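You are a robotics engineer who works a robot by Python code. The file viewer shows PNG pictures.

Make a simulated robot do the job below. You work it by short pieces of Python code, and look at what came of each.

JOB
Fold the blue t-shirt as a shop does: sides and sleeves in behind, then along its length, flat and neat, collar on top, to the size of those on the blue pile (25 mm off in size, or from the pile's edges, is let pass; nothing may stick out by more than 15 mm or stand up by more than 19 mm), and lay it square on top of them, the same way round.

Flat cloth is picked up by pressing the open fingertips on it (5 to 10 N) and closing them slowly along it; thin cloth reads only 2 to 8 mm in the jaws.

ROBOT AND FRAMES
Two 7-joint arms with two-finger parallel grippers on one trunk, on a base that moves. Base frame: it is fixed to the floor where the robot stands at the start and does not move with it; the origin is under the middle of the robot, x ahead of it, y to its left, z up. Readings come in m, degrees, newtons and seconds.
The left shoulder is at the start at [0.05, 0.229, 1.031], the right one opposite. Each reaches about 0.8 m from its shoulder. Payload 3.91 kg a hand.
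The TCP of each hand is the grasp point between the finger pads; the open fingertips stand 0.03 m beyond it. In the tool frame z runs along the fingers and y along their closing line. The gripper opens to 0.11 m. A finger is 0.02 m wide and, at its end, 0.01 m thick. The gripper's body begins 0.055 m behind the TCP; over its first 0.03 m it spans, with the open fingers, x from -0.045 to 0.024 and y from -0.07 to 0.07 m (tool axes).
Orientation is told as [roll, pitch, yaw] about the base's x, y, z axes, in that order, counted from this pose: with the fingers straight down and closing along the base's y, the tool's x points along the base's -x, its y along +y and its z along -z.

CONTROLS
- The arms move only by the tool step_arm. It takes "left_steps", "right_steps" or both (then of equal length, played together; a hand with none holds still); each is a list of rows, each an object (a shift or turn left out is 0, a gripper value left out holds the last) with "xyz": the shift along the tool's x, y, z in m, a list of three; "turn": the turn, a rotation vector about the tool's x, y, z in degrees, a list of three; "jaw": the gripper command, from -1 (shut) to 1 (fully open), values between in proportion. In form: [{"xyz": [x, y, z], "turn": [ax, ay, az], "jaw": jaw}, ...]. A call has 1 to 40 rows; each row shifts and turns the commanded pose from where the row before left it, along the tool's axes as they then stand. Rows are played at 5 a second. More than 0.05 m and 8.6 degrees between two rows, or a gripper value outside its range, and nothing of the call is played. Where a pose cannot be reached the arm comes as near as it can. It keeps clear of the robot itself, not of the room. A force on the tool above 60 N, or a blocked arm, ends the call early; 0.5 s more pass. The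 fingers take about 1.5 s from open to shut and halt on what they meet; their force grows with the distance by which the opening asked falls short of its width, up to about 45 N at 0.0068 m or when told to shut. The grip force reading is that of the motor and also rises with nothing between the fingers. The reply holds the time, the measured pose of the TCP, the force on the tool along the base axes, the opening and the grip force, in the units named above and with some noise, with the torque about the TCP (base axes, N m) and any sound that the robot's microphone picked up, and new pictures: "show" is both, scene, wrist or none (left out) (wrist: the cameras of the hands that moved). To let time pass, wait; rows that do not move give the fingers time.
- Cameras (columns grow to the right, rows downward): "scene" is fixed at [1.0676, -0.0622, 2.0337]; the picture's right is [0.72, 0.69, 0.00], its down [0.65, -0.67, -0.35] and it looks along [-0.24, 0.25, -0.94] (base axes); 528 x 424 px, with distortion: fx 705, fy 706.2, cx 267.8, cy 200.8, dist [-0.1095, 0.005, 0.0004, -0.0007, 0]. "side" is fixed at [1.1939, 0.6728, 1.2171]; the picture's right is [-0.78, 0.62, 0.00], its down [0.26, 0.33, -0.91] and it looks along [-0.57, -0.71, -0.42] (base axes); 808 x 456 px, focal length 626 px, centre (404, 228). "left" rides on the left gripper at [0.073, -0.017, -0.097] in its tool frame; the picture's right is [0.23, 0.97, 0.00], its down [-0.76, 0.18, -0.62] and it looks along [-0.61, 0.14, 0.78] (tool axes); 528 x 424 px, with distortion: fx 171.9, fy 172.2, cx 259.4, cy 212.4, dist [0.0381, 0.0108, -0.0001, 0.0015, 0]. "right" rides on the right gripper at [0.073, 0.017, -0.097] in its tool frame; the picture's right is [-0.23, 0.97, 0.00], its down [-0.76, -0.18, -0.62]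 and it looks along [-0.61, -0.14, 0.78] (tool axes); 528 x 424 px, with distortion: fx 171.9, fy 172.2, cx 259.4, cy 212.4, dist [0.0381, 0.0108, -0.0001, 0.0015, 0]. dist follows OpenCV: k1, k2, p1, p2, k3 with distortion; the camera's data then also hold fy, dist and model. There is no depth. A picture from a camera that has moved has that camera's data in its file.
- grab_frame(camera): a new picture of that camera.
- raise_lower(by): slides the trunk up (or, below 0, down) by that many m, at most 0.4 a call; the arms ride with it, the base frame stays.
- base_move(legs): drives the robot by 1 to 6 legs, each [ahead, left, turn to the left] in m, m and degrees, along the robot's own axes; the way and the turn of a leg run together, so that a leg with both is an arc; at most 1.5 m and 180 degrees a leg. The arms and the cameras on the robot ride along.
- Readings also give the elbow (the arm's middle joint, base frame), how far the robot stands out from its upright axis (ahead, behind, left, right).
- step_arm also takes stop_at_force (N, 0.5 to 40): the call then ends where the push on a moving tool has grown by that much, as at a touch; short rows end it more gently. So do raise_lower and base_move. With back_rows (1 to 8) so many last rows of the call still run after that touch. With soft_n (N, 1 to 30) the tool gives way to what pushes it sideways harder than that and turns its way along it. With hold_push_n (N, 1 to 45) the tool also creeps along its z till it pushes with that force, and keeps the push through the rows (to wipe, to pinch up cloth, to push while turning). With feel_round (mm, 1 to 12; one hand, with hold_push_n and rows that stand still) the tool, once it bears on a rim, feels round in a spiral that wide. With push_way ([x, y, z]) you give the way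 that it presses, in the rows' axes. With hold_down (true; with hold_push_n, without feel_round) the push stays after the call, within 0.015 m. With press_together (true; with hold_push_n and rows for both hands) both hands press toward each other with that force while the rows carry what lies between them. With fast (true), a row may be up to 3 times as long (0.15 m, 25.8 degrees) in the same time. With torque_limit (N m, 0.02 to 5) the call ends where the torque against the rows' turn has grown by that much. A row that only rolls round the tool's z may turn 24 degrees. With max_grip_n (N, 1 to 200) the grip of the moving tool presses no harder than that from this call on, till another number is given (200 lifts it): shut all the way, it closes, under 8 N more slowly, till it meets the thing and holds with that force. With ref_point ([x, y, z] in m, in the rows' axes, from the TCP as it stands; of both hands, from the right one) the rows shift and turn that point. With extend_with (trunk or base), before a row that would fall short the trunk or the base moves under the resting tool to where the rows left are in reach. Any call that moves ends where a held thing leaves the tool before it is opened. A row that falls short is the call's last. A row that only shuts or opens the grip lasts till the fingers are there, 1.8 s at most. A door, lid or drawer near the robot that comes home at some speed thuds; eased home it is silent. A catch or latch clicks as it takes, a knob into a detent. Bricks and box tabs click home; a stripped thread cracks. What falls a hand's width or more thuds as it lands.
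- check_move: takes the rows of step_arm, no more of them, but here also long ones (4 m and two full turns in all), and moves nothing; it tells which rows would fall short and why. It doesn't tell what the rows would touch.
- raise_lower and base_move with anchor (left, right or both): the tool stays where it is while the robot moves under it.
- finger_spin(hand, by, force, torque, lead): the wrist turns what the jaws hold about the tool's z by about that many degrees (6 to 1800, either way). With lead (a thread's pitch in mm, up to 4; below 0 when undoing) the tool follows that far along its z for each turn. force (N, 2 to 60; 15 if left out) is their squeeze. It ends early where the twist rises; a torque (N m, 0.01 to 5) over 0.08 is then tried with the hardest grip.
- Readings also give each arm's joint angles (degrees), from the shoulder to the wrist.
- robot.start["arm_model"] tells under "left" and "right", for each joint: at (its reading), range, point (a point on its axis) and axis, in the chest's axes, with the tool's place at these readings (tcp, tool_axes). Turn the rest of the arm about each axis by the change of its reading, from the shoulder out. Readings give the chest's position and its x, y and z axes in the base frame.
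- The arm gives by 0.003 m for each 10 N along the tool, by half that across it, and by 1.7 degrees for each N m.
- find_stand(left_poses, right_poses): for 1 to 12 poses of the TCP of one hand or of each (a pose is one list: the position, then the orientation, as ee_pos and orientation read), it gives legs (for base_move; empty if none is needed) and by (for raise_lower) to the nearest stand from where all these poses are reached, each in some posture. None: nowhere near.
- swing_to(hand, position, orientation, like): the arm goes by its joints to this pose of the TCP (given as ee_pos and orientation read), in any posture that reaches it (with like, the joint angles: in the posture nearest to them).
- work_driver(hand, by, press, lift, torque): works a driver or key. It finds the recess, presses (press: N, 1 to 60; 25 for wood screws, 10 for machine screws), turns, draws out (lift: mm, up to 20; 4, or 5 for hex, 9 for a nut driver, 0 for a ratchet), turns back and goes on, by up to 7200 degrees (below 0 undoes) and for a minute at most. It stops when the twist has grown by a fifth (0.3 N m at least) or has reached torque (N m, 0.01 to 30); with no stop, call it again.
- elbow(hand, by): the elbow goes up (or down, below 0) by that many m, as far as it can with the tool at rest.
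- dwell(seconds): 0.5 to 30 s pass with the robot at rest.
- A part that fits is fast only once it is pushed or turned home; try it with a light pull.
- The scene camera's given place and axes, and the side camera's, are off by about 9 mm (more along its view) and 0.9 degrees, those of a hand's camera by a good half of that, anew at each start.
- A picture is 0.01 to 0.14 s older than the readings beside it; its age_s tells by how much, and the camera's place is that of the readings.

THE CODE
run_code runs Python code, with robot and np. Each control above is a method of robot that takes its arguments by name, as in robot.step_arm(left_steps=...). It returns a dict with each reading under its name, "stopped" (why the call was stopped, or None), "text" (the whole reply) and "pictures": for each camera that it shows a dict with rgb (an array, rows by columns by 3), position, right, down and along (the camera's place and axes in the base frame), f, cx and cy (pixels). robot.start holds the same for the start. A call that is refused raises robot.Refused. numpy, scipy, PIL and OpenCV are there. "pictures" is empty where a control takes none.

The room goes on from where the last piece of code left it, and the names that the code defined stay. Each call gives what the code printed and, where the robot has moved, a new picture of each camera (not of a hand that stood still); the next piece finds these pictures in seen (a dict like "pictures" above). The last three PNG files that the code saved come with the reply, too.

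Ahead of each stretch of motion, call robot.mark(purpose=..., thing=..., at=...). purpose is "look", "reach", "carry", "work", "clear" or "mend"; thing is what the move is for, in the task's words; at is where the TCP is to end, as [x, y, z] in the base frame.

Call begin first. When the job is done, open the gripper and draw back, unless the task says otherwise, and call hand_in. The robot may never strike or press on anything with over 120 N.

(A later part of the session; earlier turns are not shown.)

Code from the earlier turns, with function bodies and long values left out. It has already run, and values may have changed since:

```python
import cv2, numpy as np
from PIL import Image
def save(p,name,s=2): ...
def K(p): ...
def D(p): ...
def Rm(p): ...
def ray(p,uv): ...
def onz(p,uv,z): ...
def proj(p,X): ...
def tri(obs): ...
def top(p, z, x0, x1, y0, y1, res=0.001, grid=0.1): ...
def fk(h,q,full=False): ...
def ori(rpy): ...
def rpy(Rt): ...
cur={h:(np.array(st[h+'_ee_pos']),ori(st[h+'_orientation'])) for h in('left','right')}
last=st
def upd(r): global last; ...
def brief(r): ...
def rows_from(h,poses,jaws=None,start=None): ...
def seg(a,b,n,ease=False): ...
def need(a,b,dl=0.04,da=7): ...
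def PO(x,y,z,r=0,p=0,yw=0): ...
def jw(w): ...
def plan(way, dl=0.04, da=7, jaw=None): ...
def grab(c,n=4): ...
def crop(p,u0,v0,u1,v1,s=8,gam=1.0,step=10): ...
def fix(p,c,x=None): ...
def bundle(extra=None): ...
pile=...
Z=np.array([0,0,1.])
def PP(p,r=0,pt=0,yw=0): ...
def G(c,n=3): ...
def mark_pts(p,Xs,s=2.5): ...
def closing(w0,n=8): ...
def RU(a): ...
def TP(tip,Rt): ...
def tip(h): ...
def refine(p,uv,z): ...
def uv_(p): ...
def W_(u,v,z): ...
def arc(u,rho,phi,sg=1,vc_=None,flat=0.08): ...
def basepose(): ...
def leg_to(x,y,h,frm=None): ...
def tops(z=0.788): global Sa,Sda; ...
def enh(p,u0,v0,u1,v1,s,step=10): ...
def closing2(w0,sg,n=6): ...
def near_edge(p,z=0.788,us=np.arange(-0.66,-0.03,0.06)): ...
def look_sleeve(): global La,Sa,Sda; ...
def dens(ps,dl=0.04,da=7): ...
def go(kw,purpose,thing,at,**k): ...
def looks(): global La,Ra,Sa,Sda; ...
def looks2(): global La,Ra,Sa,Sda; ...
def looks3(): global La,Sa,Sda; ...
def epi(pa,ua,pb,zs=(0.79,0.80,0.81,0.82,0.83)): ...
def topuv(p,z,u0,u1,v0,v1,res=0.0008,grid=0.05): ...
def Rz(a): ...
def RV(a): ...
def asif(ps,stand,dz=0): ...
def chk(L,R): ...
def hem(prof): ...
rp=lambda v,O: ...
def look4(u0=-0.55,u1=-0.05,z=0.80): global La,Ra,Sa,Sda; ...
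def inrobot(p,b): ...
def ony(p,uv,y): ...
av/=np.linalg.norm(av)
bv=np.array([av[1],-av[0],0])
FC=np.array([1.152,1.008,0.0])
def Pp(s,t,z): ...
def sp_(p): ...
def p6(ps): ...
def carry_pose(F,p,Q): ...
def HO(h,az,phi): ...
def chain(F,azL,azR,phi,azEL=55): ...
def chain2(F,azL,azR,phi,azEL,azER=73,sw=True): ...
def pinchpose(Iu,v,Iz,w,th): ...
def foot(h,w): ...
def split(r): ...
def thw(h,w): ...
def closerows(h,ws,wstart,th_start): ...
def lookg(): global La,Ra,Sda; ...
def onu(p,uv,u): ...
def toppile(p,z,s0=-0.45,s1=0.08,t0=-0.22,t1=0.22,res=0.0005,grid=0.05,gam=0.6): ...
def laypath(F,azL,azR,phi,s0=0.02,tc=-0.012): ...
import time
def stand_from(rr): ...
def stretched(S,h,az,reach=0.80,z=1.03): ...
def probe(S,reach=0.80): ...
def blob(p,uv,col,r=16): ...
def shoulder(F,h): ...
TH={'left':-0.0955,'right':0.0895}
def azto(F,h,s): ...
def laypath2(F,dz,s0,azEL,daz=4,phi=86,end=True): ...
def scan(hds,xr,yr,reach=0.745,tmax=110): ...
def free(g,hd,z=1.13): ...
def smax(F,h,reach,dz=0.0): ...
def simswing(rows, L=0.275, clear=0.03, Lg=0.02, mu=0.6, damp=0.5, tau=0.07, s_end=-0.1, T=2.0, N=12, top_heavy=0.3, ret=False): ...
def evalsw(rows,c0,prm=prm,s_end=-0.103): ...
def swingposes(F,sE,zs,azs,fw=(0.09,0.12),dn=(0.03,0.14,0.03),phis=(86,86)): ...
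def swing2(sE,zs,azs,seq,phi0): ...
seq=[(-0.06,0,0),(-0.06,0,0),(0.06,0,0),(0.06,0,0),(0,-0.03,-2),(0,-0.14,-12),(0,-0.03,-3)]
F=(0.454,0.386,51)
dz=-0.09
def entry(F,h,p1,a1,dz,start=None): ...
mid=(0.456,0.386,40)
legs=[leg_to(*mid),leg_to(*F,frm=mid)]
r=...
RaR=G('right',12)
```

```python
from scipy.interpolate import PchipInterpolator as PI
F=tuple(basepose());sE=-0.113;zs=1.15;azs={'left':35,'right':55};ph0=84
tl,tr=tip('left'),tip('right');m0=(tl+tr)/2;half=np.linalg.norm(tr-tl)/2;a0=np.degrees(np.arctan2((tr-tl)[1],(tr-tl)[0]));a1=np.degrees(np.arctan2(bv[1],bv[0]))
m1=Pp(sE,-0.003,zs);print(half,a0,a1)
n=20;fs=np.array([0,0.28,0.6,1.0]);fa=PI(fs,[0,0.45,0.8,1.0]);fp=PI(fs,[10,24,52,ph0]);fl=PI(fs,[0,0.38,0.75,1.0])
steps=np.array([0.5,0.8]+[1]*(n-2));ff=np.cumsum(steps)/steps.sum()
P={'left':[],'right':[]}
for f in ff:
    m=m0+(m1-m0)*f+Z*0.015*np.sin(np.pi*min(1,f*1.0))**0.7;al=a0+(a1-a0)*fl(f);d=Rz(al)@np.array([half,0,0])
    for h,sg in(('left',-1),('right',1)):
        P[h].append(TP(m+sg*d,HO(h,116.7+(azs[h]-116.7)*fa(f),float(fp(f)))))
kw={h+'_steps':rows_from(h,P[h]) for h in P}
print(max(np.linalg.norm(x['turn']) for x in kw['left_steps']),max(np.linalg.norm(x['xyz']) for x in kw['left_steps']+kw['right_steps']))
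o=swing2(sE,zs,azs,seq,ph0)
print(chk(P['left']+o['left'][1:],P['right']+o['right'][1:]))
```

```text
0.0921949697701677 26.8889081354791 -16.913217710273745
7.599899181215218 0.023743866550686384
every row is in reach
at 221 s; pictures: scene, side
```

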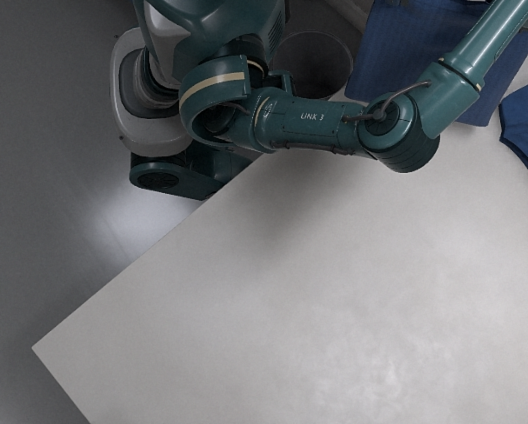

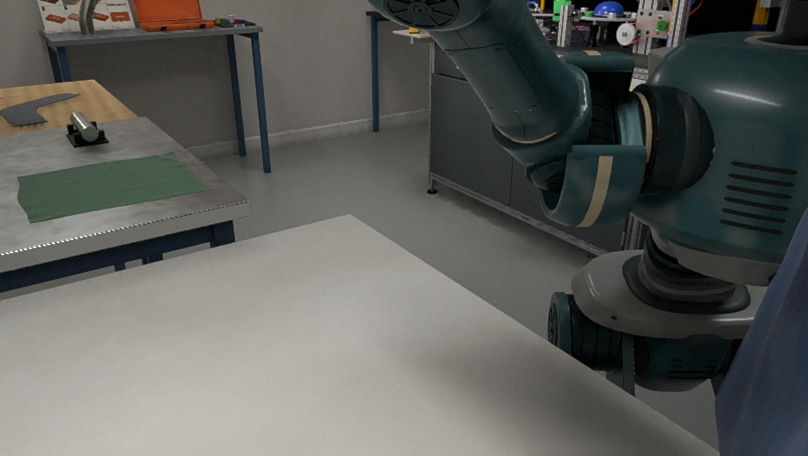

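```python
t_start=last['time']
r=go(kw,'carry','folded blue t-shirt',Pp(-0.277,-0.094,0.85))
film=[]
for i in range(40):
    g_=robot.grab_frame(camera='left');p_=g_['pictures']['left'];film.append((g_.get('time'),p_.get('age_s'),np.array(p_['rgb'])));time.sleep(0.03)
print(t_start,[ (f[0],f[1]) for f in film]);print(g_['text'][:300],[k for k in p_ if k!='rgb'])
La=G('left',8);Ra=G('right',8)
Image.fromarray(np.hstack([cv2.resize(((x['rgb']/255.)**0.6*255).astype(np.uint8),None,fx=1.5,fy=1.5) for x in(La,Ra)])).save('a.png')
```

```text
stopped None t 225.4 base [0.4545, 0.3875, 50.8] chest [0.4537, 0.3859, 1.0391]
  left [1.0038, 0.9108, 1.1516] [-83.8, 0.0, 125.2] F [1.0, -0.3, -0.5] w 0.0069 gf 36.6 q [110.8, -16.5, -118.7, 24.5, -113.9, 24.5, -26.6]
  right [1.1871, 0.8498, 1.1526] [-83.9, 0.2, 145.0] F [-0.5, -0.3, -0.6] w 0.0048 gf 45.0 q [106.8, 18.7, -107.0, 27.3, -85.7, 15.4, 102.9]
220.0 [(None, 0.02), (None, 0.027), (None, 0.034), (None, 0.04), (None, 0.047), (None, 0.021), (None, 0.038), (None, 0.044), (None, 0.018), (None, 0.025), (None, 0.032), (None, 0.048), (None, 0.022), (None, 0.029), (None, 0.036), (None, 0.042), (None, 0.049), (None, 0.033), (None, 0.039), (None, 0.046), (None, 0.046), (None, 0.046), (None, 0.046), (None, 0.046), (None, 0.046), (None, 0.046), (None, 0.046), (None, 0.046), (None, 0.046), (None, 0.046), (None, 0.046), (None, 0.046), (None, 0.046), (None, 0.046), (None, 0.046), (None, 0.046), (None, 0.046), (None, 0.046), (None, 0.046), (None, 0.046)]
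taken ['position', 'right', 'down', 'along', 'f', 'cx', 'cy', 'fy', 'dist', 'model', 'age_s']
at 226 s; pictures: scene, right, left, side, a.png
```

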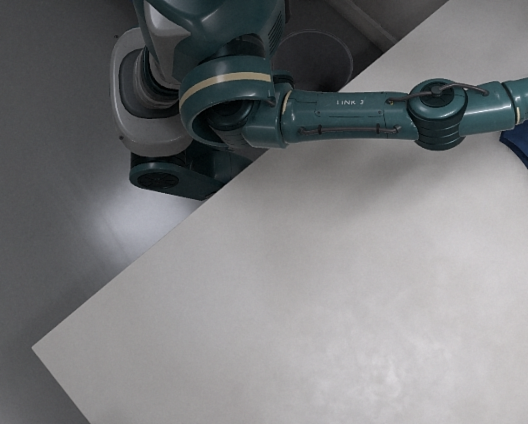

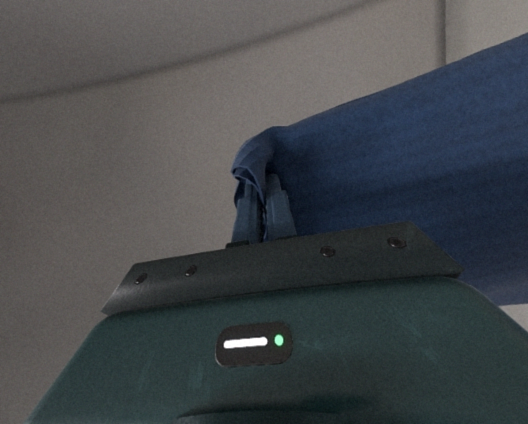

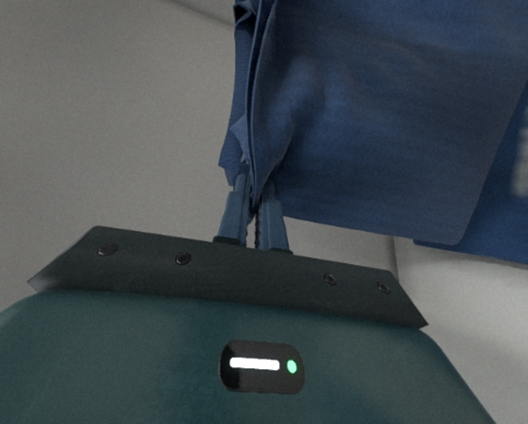

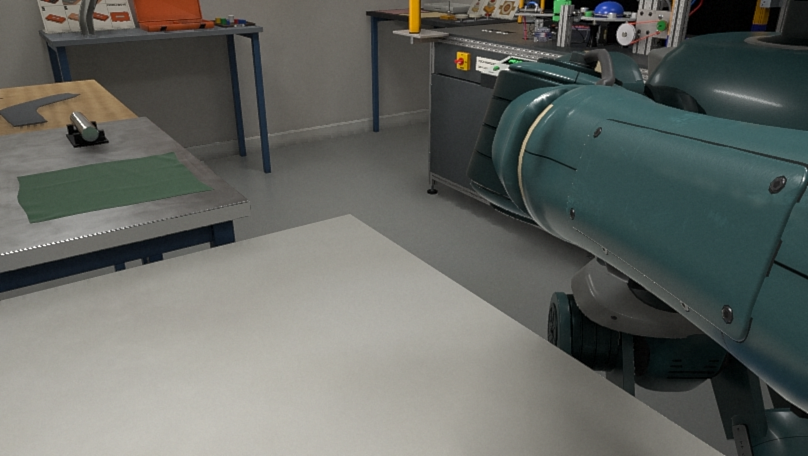

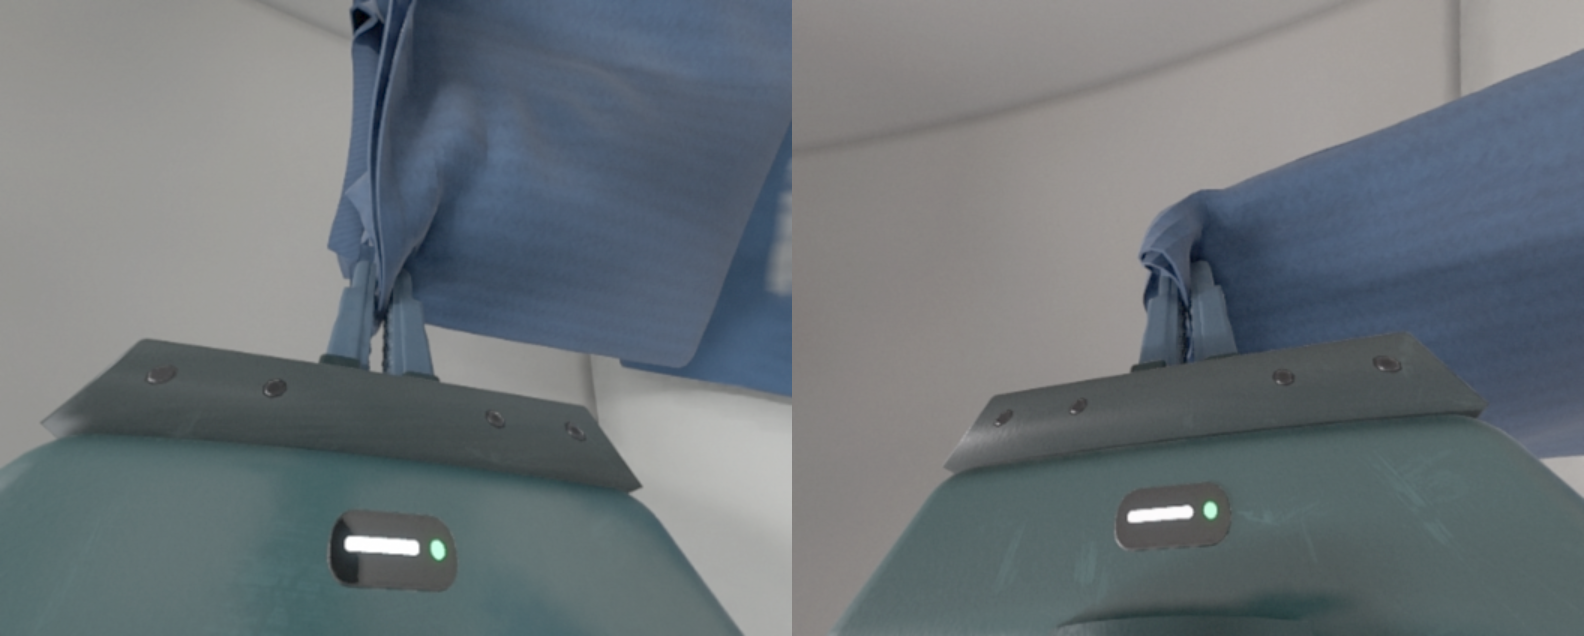

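```python
def edgepos(im,row,c0,c1):
    a=im[row-6:row+7].astype(float)
    sh=np.array([np.interp(np.arange(c0,c1),np.arange(a.shape[1])+ (k-6)*0.36,(a[k,:,2]-a[k,:,0])) for k in range(13)]).mean(0)
    g=np.gradient(cv2.GaussianBlur(sh[None],(0,0),1.2)[0]);i=np.argmax(g);i=min(max(i,1),len(g)-2)
    return c0+i+0.5*(g[i-1]-g[i+1])/(g[i-1]-2*g[i]+g[i+1])
for i,f in enumerate(film[:22]):
    print(i,f[1],round(edgepos(f[2],215,450,500),2),round(edgepos(f[2],100,490,527),2))
Image.fromarray(np.hstack([((film[i][2][60:280,400:528]/255.)**0.5*255).astype(np.uint8) for i in(0,3,6,9,12,15,19)])).resize((1344,330)).save('a.png')
def ons(p,uv,s):
    o,d=ray(p,uv);return o+d*(s-(o-FC)@av)/(d@av)
for s in(-0.113,-0.10,-0.09): print(s,[sp_(ons(La,q,s)) for q in[(462,243),(285,216),(400,236),(500,140),(526,80)]])
print('pile corner',[sp_(onz(La,(414,241),z)) for z in(0.80,0.81,0.82)],[sp_(onz(La,(526,264),z)) for z in(0.785,0.80)])
```

```text
0 0.02 475.46 524.19
1 0.027 474.02 523.34
2 0.034 471.96 520.06
3 0.04 469.63 515.94
4 0.047 467.01 511.28
5 0.021 464.76 508.04
6 0.038 462.06 504.74
7 0.044 460.33 502.57
8 0.018 459.15 501.29
9 0.025 458.57 501.06
10 0.032 459.08 501.88
11 0.048 460.06 503.82
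12 0.022 461.68 506.17
13 0.029 463.63 508.56
14 0.036 465.45 511.05
15 0.042 467.67 513.23
16 0.049 469.67 515.24
17 0.033 471.62 517.45
18 0.039 472.06 518.41
19 0.046 472.28 518.59
20 0.046 472.36 518.68
21 0.046 472.35 518.71
-0.113 [array([-0.113 , -0.1233,  0.9217]), array([-0.113 , -0.1156,  1.1209]), array([-0.113 , -0.1228,  0.9981]), array([-0.113 , -0.0115,  0.8958]), array([-0.113 ,  0.0497,  0.8823])]
-0.1 [array([-0.1   , -0.1242,  0.8982]), array([-0.1   , -0.1158,  1.1158]), array([-0.1   , -0.1236,  0.9817]), array([-0.1   , -0.0021,  0.8698]), array([-0.1   ,  0.0648,  0.8551])]
-0.09 [array([-0.09  , -0.1249,  0.88  ]), array([-0.09  , -0.116 ,  1.1119]), array([-0.09  , -0.1243,  0.969 ]), array([-0.09  ,  0.0052,  0.8498]), array([-0.09  ,  0.0764,  0.8342])]
pile corner [array([ 0.0171, -0.1381,  0.8   ]), array([ 0.0099, -0.1374,  0.81  ]), array([ 0.0027, -0.1368,  0.82  ])] [array([-0.0916, -0.1427,  0.785 ]), array([-0.0978, -0.1416,  0.8   ])]
at 226 s; pictures: a.png
```

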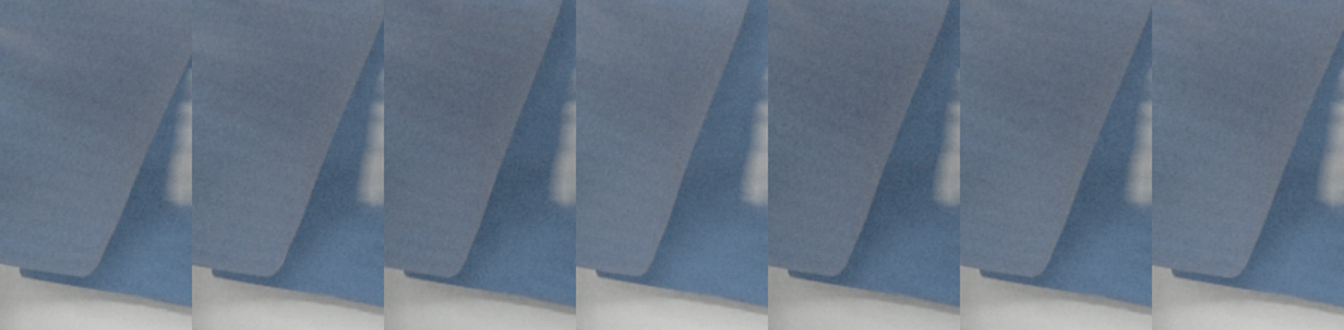

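```python
for z in(0.875,0.89):
    print(z,[sp_(onz(La,(c,215),z))[:2] for c in(475.8,458.6,472.4)],[sp_(onz(La,(c,100),z-0.018))[:2] for c in(525,501,518.7)])
rows=[[0.0097,0],[0.0155,0]]+[[0.0194,0]]*18
taus=np.array([0.03,0.06,0.08,0.10,0.125])
X,H=simswing(rows,L=0.275,clear=0.1,damp=1.0,tau=taus,T=5.8,s_end=0,ret=True)
for j,ta in enumerate(taus):
    y=H[:,j,-1,0];tt=np.arange(len(y))*0.02
    ex=[(round(tt[i],2),round(y[i],4)) for i in range(205,len(y)-1) if (y[i]-y[i-1])*(y[i+1]-y[i])<0]
    print(ta,ex)
```

```text
0.875 [array([-0.0951, -0.0894]), array([-0.0812, -0.0901]), array([-0.0925, -0.0895])] [array([-0.1036,  0.0411]), array([-0.0877,  0.0519]), array([-0.0997,  0.0437])]
0.89 [array([-0.103 , -0.0906]), array([-0.0898, -0.0913]), array([-0.1005, -0.0907])] [array([-0.1106,  0.0338]), array([-0.0955,  0.0441]), array([-0.1069,  0.0364])]
0.03 [(np.float64(4.34), np.float64(0.0233)), (np.float64(4.68), np.float64(-0.0143)), (np.float64(5.16), np.float64(0.0154)), (np.float64(5.66), np.float64(-0.0086))]
0.06 [(np.float64(4.38), np.float64(0.0198)), (np.float64(4.76), np.float64(-0.0125)), (np.float64(5.2), np.float64(0.0128)), (np.float64(5.7), np.float64(-0.0081))]
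0.08 [(np.float64(4.4), np.float64(0.0173)), (np.float64(4.8), np.float64(-0.011)), (np.float64(5.24), np.float64(0.011)), (np.float64(5.72), np.float64(-0.0074))]
0.1 [(np.float64(4.42), np.float64(0.0147)), (np.float64(4.84), np.float64(-0.0097)), (np.float64(5.26), np.float64(0.0093)), (np.float64(5.74), np.float64(-0.0067))]
0.125 [(np.float64(4.44), np.float64(0.0114)), (np.float64(4.88), np.float64(-0.0082)), (np.float64(5.3), np.float64(0.0075))]
at 226 s; pictures: none, as the robot has not moved
```

```python
prm=np.array([(L_,c_,Lg_,mu_,dm,ta) for (L_,c_) in((0.288,0.0),(0.263,0.025)) for Lg_ in(0.016,0.028) for mu_ in(0.5,0.9) for dm in(0.8,1.4) for ta in(0.085,0.11,0.135)])
def evalsw2(rows,c0,prm=prm,s_end=-0.092,ret=False):
    k=dict(zip(('L','clear','Lg','mu','damp','tau'),prm.T));k['clear']=k['clear']+c0
    return simswing(rows,T=0.2*len(rows)+0.8,s_end=s_end,ret=ret,**k)
res=[];t=time.time()
for bk,fw in(([0.06,0.06],[0.06,0.06]),([0.075,0.075],[0.075,0.075]),([0.09,0.09],[0.09,0.09]),([0.09,0.06],[0.06,0.09]),([0.06,0.09],[0.09,0.06])):
    for c0 in(0.022,0.04):
        for z2,z3,z4,z5 in[(0,-0.03,-0.14,-0.03),(0,-0.06,-0.14,0),(0,-0.09,-0.11,0),(0,-0.12,-0.08,0),(0,0,-0.145,-0.055),(0,-0.145,-0.055,0),(-0.02,-0.09,-0.09,0)]:
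            rows=[[-d,0] for d in bk]+[[fw[0],0],[fw[1],z2],[0,z3],[0,z4],[0,z5]]
            X=evalsw2(rows,c0);tp=X[:,-1,0];res.append((np.percentile(tp,8),bk,fw,c0,(z2,z3,z4,z5),np.percentile(tp,[0,8,50,92,100]).round(3),int((X[:,:,0].max(1)-tp>0.005).sum())))
    if time.time()-t>90: print('cut');break
for x in sorted(res,key=lambda x:-x[0])[:26]: print(x[1:])
```

```text
cut
([0.09, 0.09], [0.09, 0.09], 0.022, (0, 0, -0.145, -0.055), array([0.005, 0.01 , 0.026, 0.062, 0.071]), 0)
([0.09, 0.06], [0.06, 0.09], 0.022, (0, 0, -0.145, -0.055), array([-0.031,  0.008,  0.027,  0.064,  0.071]), 0)
([0.075, 0.075], [0.075, 0.075], 0.022, (0, 0, -0.145, -0.055), array([-0.038,  0.006,  0.021,  0.057,  0.069]), 0)
([0.09, 0.09], [0.09, 0.09], 0.04, (0, -0.03, -0.14, -0.03), array([-0.002,  0.005,  0.022,  0.058,  0.069]), 0)
([0.09, 0.06], [0.06, 0.09], 0.04, (0, -0.03, -0.14, -0.03), array([-0.042,  0.005,  0.022,  0.058,  0.067]), 0)
([0.06, 0.09], [0.09, 0.06], 0.022, (0, 0, -0.145, -0.055), array([-0.111,  0.002,  0.02 ,  0.048,  0.058]), 1)
([0.075, 0.075], [0.075, 0.075], 0.04, (0, -0.03, -0.14, -0.03), array([-0.09 , -0.   ,  0.017,  0.054,  0.063]), 1)
([0.09, 0.09], [0.09, 0.09], 0.022, (0, -0.03, -0.14, -0.03), array([-0.063, -0.001,  0.037,  0.072,  0.084]), 4)
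([0.09, 0.06], [0.06, 0.09], 0.04, (0, 0, -0.145, -0.055), array([-0.014, -0.005,  0.016,  0.048,  0.059]), 0)
([0.06, 0.09], [0.09, 0.06], 0.04, (0, -0.03, -0.14, -0.03), array([-0.021, -0.008,  0.015,  0.042,  0.052]), 1)
([0.075, 0.075], [0.075, 0.075], 0.04, (0, 0, -0.145, -0.055), array([-0.041, -0.009,  0.011,  0.036,  0.055]), 0)
([0.09, 0.09], [0.09, 0.09], 0.04, (0, 0, -0.145, -0.055), array([-0.021, -0.014,  0.015,  0.042,  0.058]), 0)
([0.06, 0.09], [0.09, 0.06], 0.04, (0, 0, -0.145, -0.055), array([-0.027, -0.015,  0.006,  0.028,  0.043]), 0)
([0.06, 0.06], [0.06, 0.06], 0.022, (0, 0, -0.145, -0.055), array([-0.089, -0.017,  0.011,  0.046,  0.056]), 2)
([0.06, 0.06], [0.06, 0.06], 0.04, (0, -0.03, -0.14, -0.03), array([-0.038, -0.024,  0.008,  0.033,  0.05 ]), 3)
([0.06, 0.06], [0.06, 0.06], 0.04, (0, 0, -0.145, -0.055), array([-0.034, -0.026,  0.004,  0.03 ,  0.042]), 0)
([0.09, 0.09], [0.09, 0.09], 0.04, (0, -0.06, -0.14, 0), array([-0.06 , -0.035,  0.028,  0.071,  0.083]), 8)
([0.06, 0.09], [0.09, 0.06], 0.04, (0, -0.06, -0.14, 0), array([-0.107, -0.036,  0.013,  0.055,  0.068]), 13)
([0.06, 0.09], [0.09, 0.06], 0.022, (0, -0.03, -0.14, -0.03), array([-0.062, -0.036,  0.019,  0.058,  0.068]), 10)
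([0.075, 0.075], [0.075, 0.075], 0.04, (0, -0.06, -0.14, 0), array([-0.063, -0.043,  0.015,  0.058,  0.072]), 16)
([0.075, 0.075], [0.075, 0.075], 0.022, (0, -0.03, -0.14, -0.03), array([-0.07 , -0.043,  0.021,  0.065,  0.075]), 11)
([0.06, 0.06], [0.06, 0.06], 0.04, (0, -0.06, -0.14, 0), array([-0.125, -0.051, -0.01 ,  0.028,  0.059]), 22)
([0.09, 0.06], [0.06, 0.09], 0.04, (0, -0.06, -0.14, 0), array([-0.069, -0.052,  0.018,  0.064,  0.077]), 16)
([0.06, 0.06], [0.06, 0.06], 0.022, (0, -0.03, -0.14, -0.03), array([-0.074, -0.052, -0.003,  0.04 ,  0.064]), 20)
([0.09, 0.06], [0.06, 0.09], 0.022, (0, -0.03, -0.14, -0.03), array([-0.075, -0.053,  0.028,  0.07 ,  0.077]), 10)
([0.06, 0.09], [0.09, 0.06], 0.04, (0, -0.09, -0.11, 0), array([-0.098, -0.083, -0.036,  0.028,  0.057]), 27)
at 226 s; pictures: none, as the robot has not moved
```

```python
pl=G('left');pr=G('right');ps_=G('scene')
Image.fromarray(pl['rgb']).resize((1056,848),Image.BICUBIC).save('l.png')
Image.fromarray(pr['rgb']).resize((1056,848),Image.BICUBIC).save('r.png')
Image.fromarray(ps_['rgb']).resize((1056,848),Image.BICUBIC).save('s.png')
print(sp_(tip('left')),sp_(tip('right')))
print(prm)
print(pile)
```

```text
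[-0.1126 -0.0952  1.1484] [-0.1128  0.0889  1.1494]
[[0.288 0.    0.016 0.5   0.8   0.085]
 [0.288 0.    0.016 0.5   0.8   0.11 ]
 [0.288 0.    0.016 0.5   0.8   0.135]
 [0.288 0.    0.016 0.5   1.4   0.085]
 [0.288 0.    0.016 0.5   1.4   0.11 ]
 [0.288 0.    0.016 0.5   1.4   0.135]
 [0.288 0.    0.016 0.9   0.8   0.085]
 [0.288 0.    0.016 0.9   0.8   0.11 ]
 [0.288 0.    0.016 0.9   0.8   0.135]
 [0.288 0.    0.016 0.9   1.4   0.085]
 [0.288 0.    0.016 0.9   1.4   0.11 ]
 [0.288 0.    0.016 0.9   1.4   0.135]
 [0.288 0.    0.028 0.5   0.8   0.085]
 [0.288 0.    0.028 0.5   0.8   0.11 ]
 [0.288 0.    0.028 0.5   0.8   0.135]
 [0.288 0.    0.028 0.5   1.4   0.085]
 [0.288 0.    0.028 0.5   1.4   0.11 ]
 [0.288 0.    0.028 0.5   1.4   0.135]
 [0.288 0.    0.028 0.9   0.8   0.085]
 [0.288 0.    0.028 0.9   0.8   0.11 ]
 [0.288 0.    0.028 0.9   0.8   0.135]
 [0.288 0.    0.028 0.9   1.4   0.085]
 [0.288 0.    0.028 0.9   1.4   0.11 ]
 [0.288 0.    0.028 0.9   1.4   0.135]
 [0.263 0.025 0.016 0.5   0.8   0.085]
 [0.263 0.025 0.016 0.5   0.8   0.11 ]
 [0.263 0.025 0.016 0.5   0.8   0.135]
 [0.263 0.025 0.016 0.5   1.4   0.085]
 [0.263 0.025 0.016 0.5   1.4   0.11 ]
 [0.263 0.025 0.016 0.5   1.4   0.135]
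 [0.263 0.025 0.016 0.9   0.8   0.085]
 [0.263 0.025 0.016 0.9   0.8   0.11 ]
 [0.263 0.025 0.016 0.9   0.8   0.135]
 [0.263 0.025 0.016 0.9   1.4   0.085]
 [0.263 0.025 0.016 0.9   1.4   0.11 ]
 [0.263 0.025 0.016 0.9   1.4   0.135]
 [0.263 0.025 0.028 0.5   0.8   0.085]
 [0.263 0.025 0.028 0.5   0.8   0.11 ]
 [0.263 0.025 0.028 0.5   0.8   0.135]
 [0.263 0.025 0.028 0.5   1.4   0.085]
 [0.263 0.025 0.028 0.5   1.4   0.11 ]
 [0.263 0.025 0.028 0.5   1.4   0.135]
 [0.263 0.025 0.028 0.9   0.8   0.085]
 [0.263 0.025 0.028 0.9   0.8   0.11 ]
 [0.263 0.025 0.028 0.9   0.8   0.135]
 [0.263 0.025 0.028 0.9   1.4   0.085]
 [0.263 0.025 0.028 0.9   1.4   0.11 ]
 [0.263 0.025 0.028 0.9   1.4   0.135]]
{'colN': array([0.97003098, 0.68291504, 0.80813264]), 'colF': array([1.10877808, 0.64529   , 0.80813264]), 'shN': array([0.92764035, 0.74802233, 0.80813264]), 'shF': array([1.1954441 , 0.66965119, 0.80813264]), 'fN': array([1.01914375, 1.04551112, 0.80813264]), 'fF': array([1.28571407, 0.97021955, 0.80813264])}
at 226 s; pictures: l.png, r.png, s.png
```

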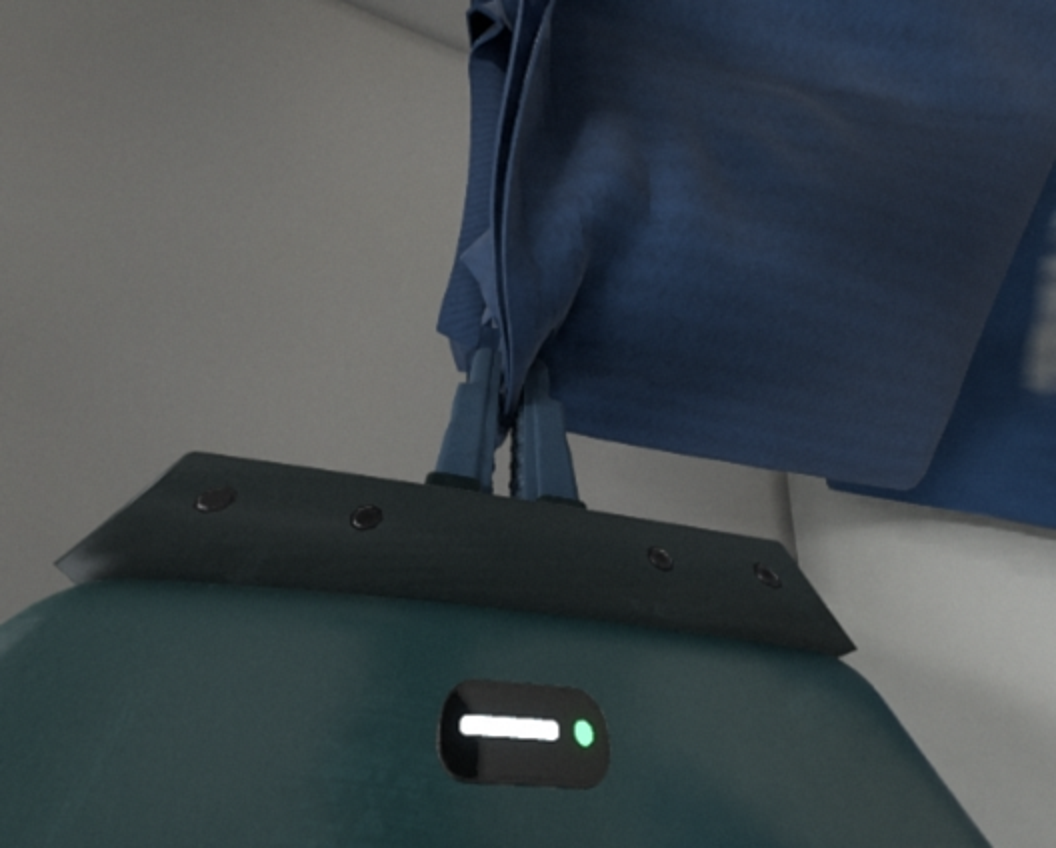

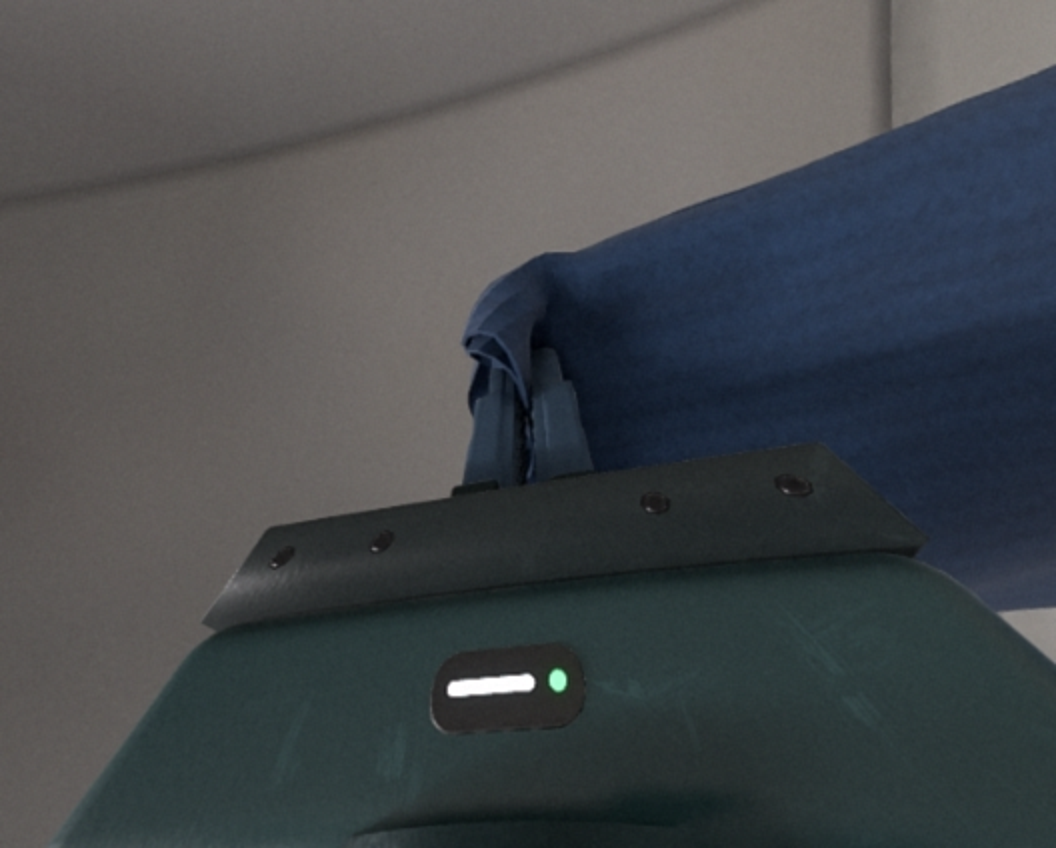

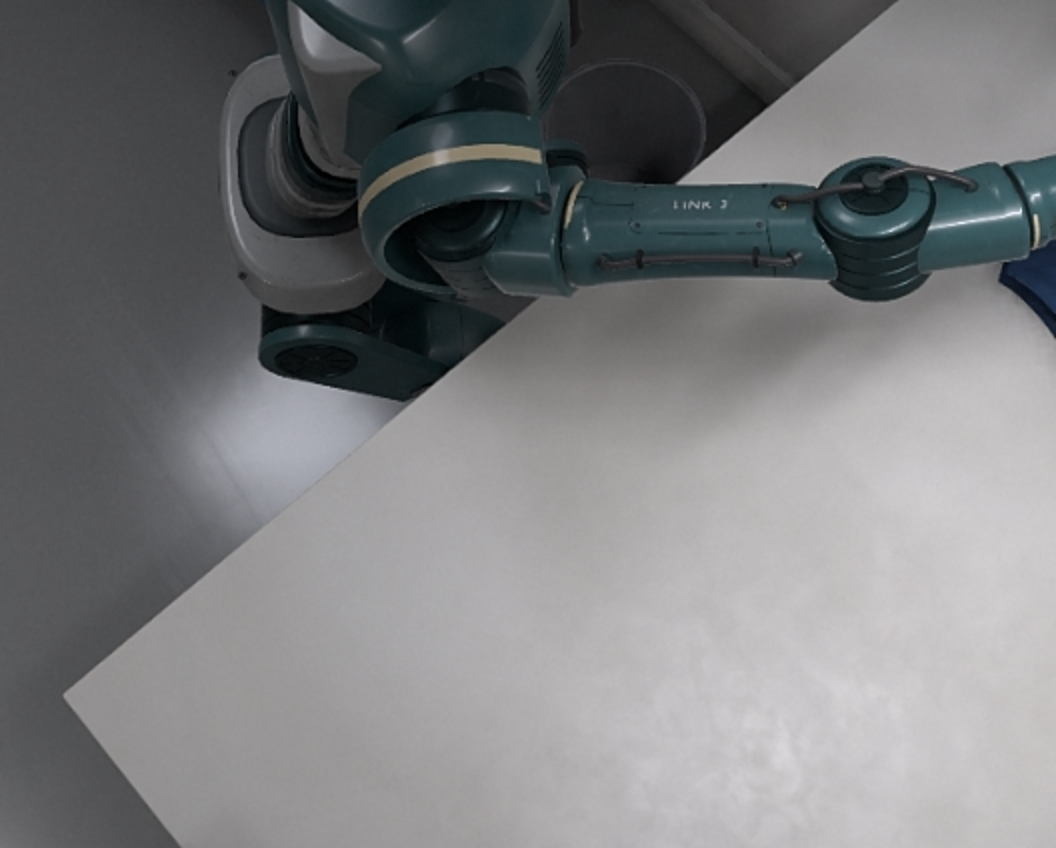

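```python
import time
t0=time.time()
cands={
 'A':([(-0.09,-0.009),(-0.09,-0.009),(0.09,0),(0.09,0),(0,-0.145),(0,-0.055)],0.04),
 'B':([(-0.075,-0.009),(-0.075,-0.009),(0.075,0),(0.075,0),(0,-0.145),(0,-0.055)],0.04),
 'C':([(-0.09,0),(-0.09,0),(0.09,0),(0.09,0),(0,-0.03),(0,-0.14),(0,-0.03)],0.04),
}
for k,(rows,c0) in cands.items():
    X=evalsw2(np.array(rows),c0)
    tp=X[:,-1,0];mx=X[:,:,0].max(1)
    print(k,'tip far',np.percentile(tp[:24],[0,25,50,75,100]).round(3),'near',np.percentile(tp[24:],[0,25,50,75,100]).round(3),'tuck',(mx-tp).max().round(3),time.time()-t0)
azs={'left':35,'right':55}
seqA=[(-0.09,-0.009,0),(-0.09,-0.009,0),(0.09,0,0),(0.09,0,0),(0,-0.145,-12),(0,-0.055,-5)]
o=swing2(-0.113,1.149,azs,seqA,84)
print(chk(o['left'][1:],o['right'][1:]))
```

```text
A tip far [-0.166 -0.15  -0.14  -0.128 -0.098] near [-0.117 -0.098 -0.086 -0.073 -0.024] tuck 0.144 1.184239149093628
B tip far [-0.16  -0.151 -0.143 -0.133 -0.111] near [-0.114 -0.1   -0.091 -0.081 -0.048] tuck 0.144 2.4631776809692383
C tip far [0.009 0.028 0.042 0.055 0.069] near [-0.002  0.006  0.011  0.017  0.03 ] tuck 0.0 3.7443606853485107
every row is in reach
at 226 s; pictures: scene, side
```

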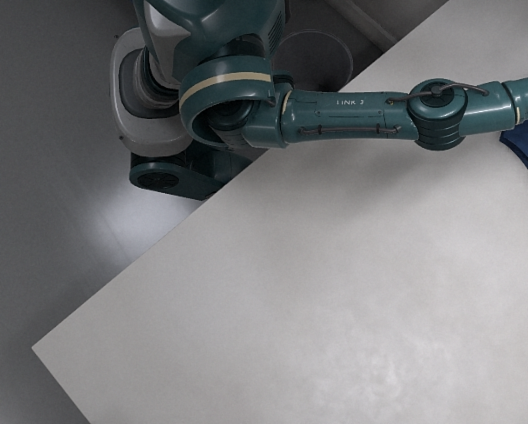

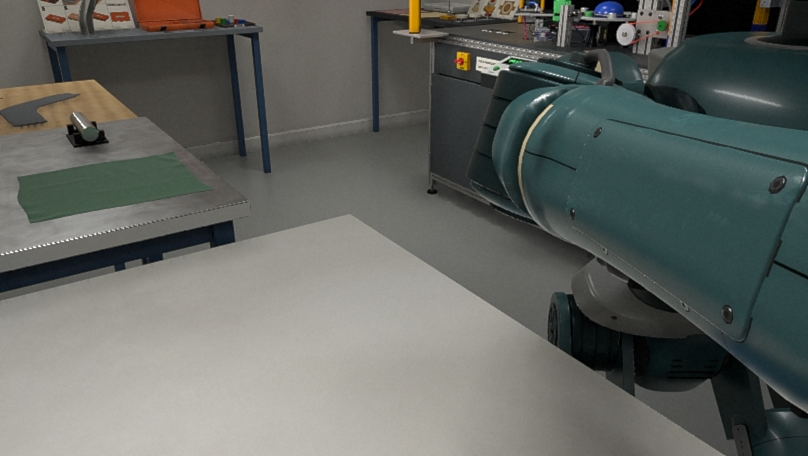

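```python
cands={
 'A':([(-0.09,-0.009),(-0.09,-0.009),(0.09,0),(0.09,0),(0,0),(0,-0.145),(0,-0.055)],0.04),
 'B':([(-0.075,-0.009),(-0.075,-0.009),(0.075,0),(0.075,0),(0,0),(0,-0.145),(0,-0.055)],0.04),
 'C':([(-0.09,0),(-0.09,0),(0.09,0),(0.09,0),(0,-0.03),(0,-0.14),(0,-0.03)],0.04),
 'D':([(-0.09,-0.005),(-0.09,-0.005),(0.09,0),(0.09,0),(0,-0.015),(0,-0.14),(0,-0.045)],0.04),
 'E':([(-0.09,-0.009),(-0.09,-0.009),(0.09,0),(0.09,0),(0,-0.015),(0,-0.14),(0,-0.045)],0.04),
}
for k,(rows,c0) in cands.items():
  for dc in(-0.01,0,0.01):
    X=evalsw2(np.array(rows),c0+dc)
    tp=X[:,-1,0];mx=X[:,:,0].max(1)
    print(k,dc,'tip far',np.percentile(tp[:24],[0,25,50,75,100]).round(3),'near',np.percentile(tp[24:],[0,25,50,75,100]).round(3),'tuck',(mx-tp).max().round(3))
```

```text
A -0.01 tip far [0.019 0.044 0.058 0.07  0.082] near [0.007 0.018 0.022 0.03  0.046] tuck 0.0
A 0 tip far [0.005 0.035 0.046 0.06  0.071] near [0.006 0.01  0.017 0.021 0.04 ] tuck 0.0
A 0.01 tip far [-0.     0.025  0.036  0.049  0.064] near [-0.007  0.002  0.007  0.019  0.025] tuck 0.0
B -0.01 tip far [-0.027  0.025  0.05   0.061  0.072] near [-0.028  0.009  0.019  0.029  0.041] tuck 0.047
B 0 tip far [-0.035  0.02   0.038  0.057  0.069] near [-0.029  0.008  0.015  0.022  0.03 ] tuck 0.0
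B 0.01 tip far [-0.007  0.017  0.033  0.043  0.06 ] near [-0.009  0.002  0.01   0.016  0.022] tuck 0.0
C -0.01 tip far [-0.018  0.035  0.054  0.065  0.077] near [0.003 0.013 0.02  0.024 0.041] tuck 0.02
C 0 tip far [0.009 0.028 0.042 0.055 0.069] near [-0.002  0.006  0.011  0.017  0.03 ] tuck 0.0
C 0.01 tip far [-0.006  0.02   0.031  0.041  0.058] near [-0.016 -0.003  0.003  0.01   0.022] tuck 0.0
D -0.01 tip far [-0.091  0.039  0.056  0.067  0.08 ] near [0.004 0.018 0.021 0.029 0.044] tuck 0.048
D 0 tip far [0.014 0.032 0.044 0.057 0.071] near [0.003 0.008 0.014 0.021 0.036] tuck 0.0
D 0.01 tip far [-0.001  0.023  0.034  0.044  0.061] near [-0.011  0.001  0.006  0.013  0.023] tuck 0.0
E -0.01 tip far [-0.076  0.044  0.06   0.073  0.086] near [-0.     0.02   0.028  0.039  0.052] tuck 0.072
E 0 tip far [0.012 0.04  0.054 0.066 0.077] near [0.007 0.015 0.02  0.025 0.041] tuck 0.0
E 0.01 tip far [0.002 0.031 0.042 0.057 0.071] near [0.    0.007 0.011 0.018 0.032] tuck 0.0
at 226 s; pictures: none, as the robot has not moved
```

```python
seqA=[(-0.09,-0.009,0),(-0.09,-0.009,0),(0.09,0,0),(0.09,0,0),(0,0,0),(0,-0.14,-12),(0,-0.06,-5)]
o=swing2(-0.111,1.149,azs,seqA,84)
kw={'left_steps':rows_from('left',o['left'][1:]),'right_steps':rows_from('right',o['right'][1:])}
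for h in kw: print([round(np.linalg.norm(r['xyz']),3) for r in kw[h]])
r=go(kw,'carry','blue t-shirt',o['right'][-1][0],fast=True)
print(r['text'][:600])
print(sp_(tip('left')),sp_(tip('right')))
pl=G('left');pr=G('right')
Image.fromarray(pl['rgb']).resize((1056,848),Image.BICUBIC).save('l.png')
Image.fromarray(pr['rgb']).resize((1056,848),Image.BICUBIC).save('r.png')
toppile(pl,0.82).save('t.png')
```

```text
[np.float64(0.089), np.float64(0.09), np.float64(0.09), np.float64(0.09), np.float64(0.0), np.float64(0.134), np.float64(0.058)]
[np.float64(0.089), np.float64(0.09), np.float64(0.09), np.float64(0.09), np.float64(0.0), np.float64(0.134), np.float64(0.058)]
stopped None t 230.3 base [0.4545, 0.3875, 50.8] chest [0.4536, 0.3858, 1.0392]
  left [1.0065, 0.9137, 0.9429] [-67.2, -0.1, 124.7] F [0.2, -0.5, 0.3] w 0.0067 gf 36.6 q [92.5, -18.0, -115.4, 20.7, -113.2, 25.4, -36.2]
  right [1.1891, 0.853, 0.9421] [-67.3, -0.2, 145.3] F [-0.3, -0.2, -0.3] w 0.0048 gf 45.1 q [89.0, 17.4, -96.4, 23.7, -89.1, 19.3, 95.6]
time: 230.3
left_ee_pos: [1.0065, 0.9137, 0.9429]
left_orientation: [-67.2, -0.1, 124.7]
left_wrist_force: [0.2, -0.5, 0.3]
left_moment: [0.02, -0.03, 0.02]
left_grip_width: 0.0067
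left_finger_force: 36.6
left_joint angles: [92.5, -18.0, -115.4, 20.7, -113.2, 25.4, -36.2]
left_elbow: [0.577, 0.723, 1.0431]
right_ee_pos: [1.1891, 0.853, 0.9421]
right_orientation: [-67.3, -0.2, 145.3]
right_wrist_force: [-0.3, -0.2, -0.3]
right_moment: [0.08, -0.08, 0.02]
right_grip_width: 0.0048
right_finger_force: 45.1
right_joint angles: [89.0, 17.4, -96.4, 23.7, -89.1, 19.3, 95.6]
right_elbow: [0.91, 0.4681,
[-0.1109 -0.0946  0.9313] [-0.1111  0.089   0.9305]
at 230 s; pictures: scene, right, left, side, l.png, r.png, t.png
```

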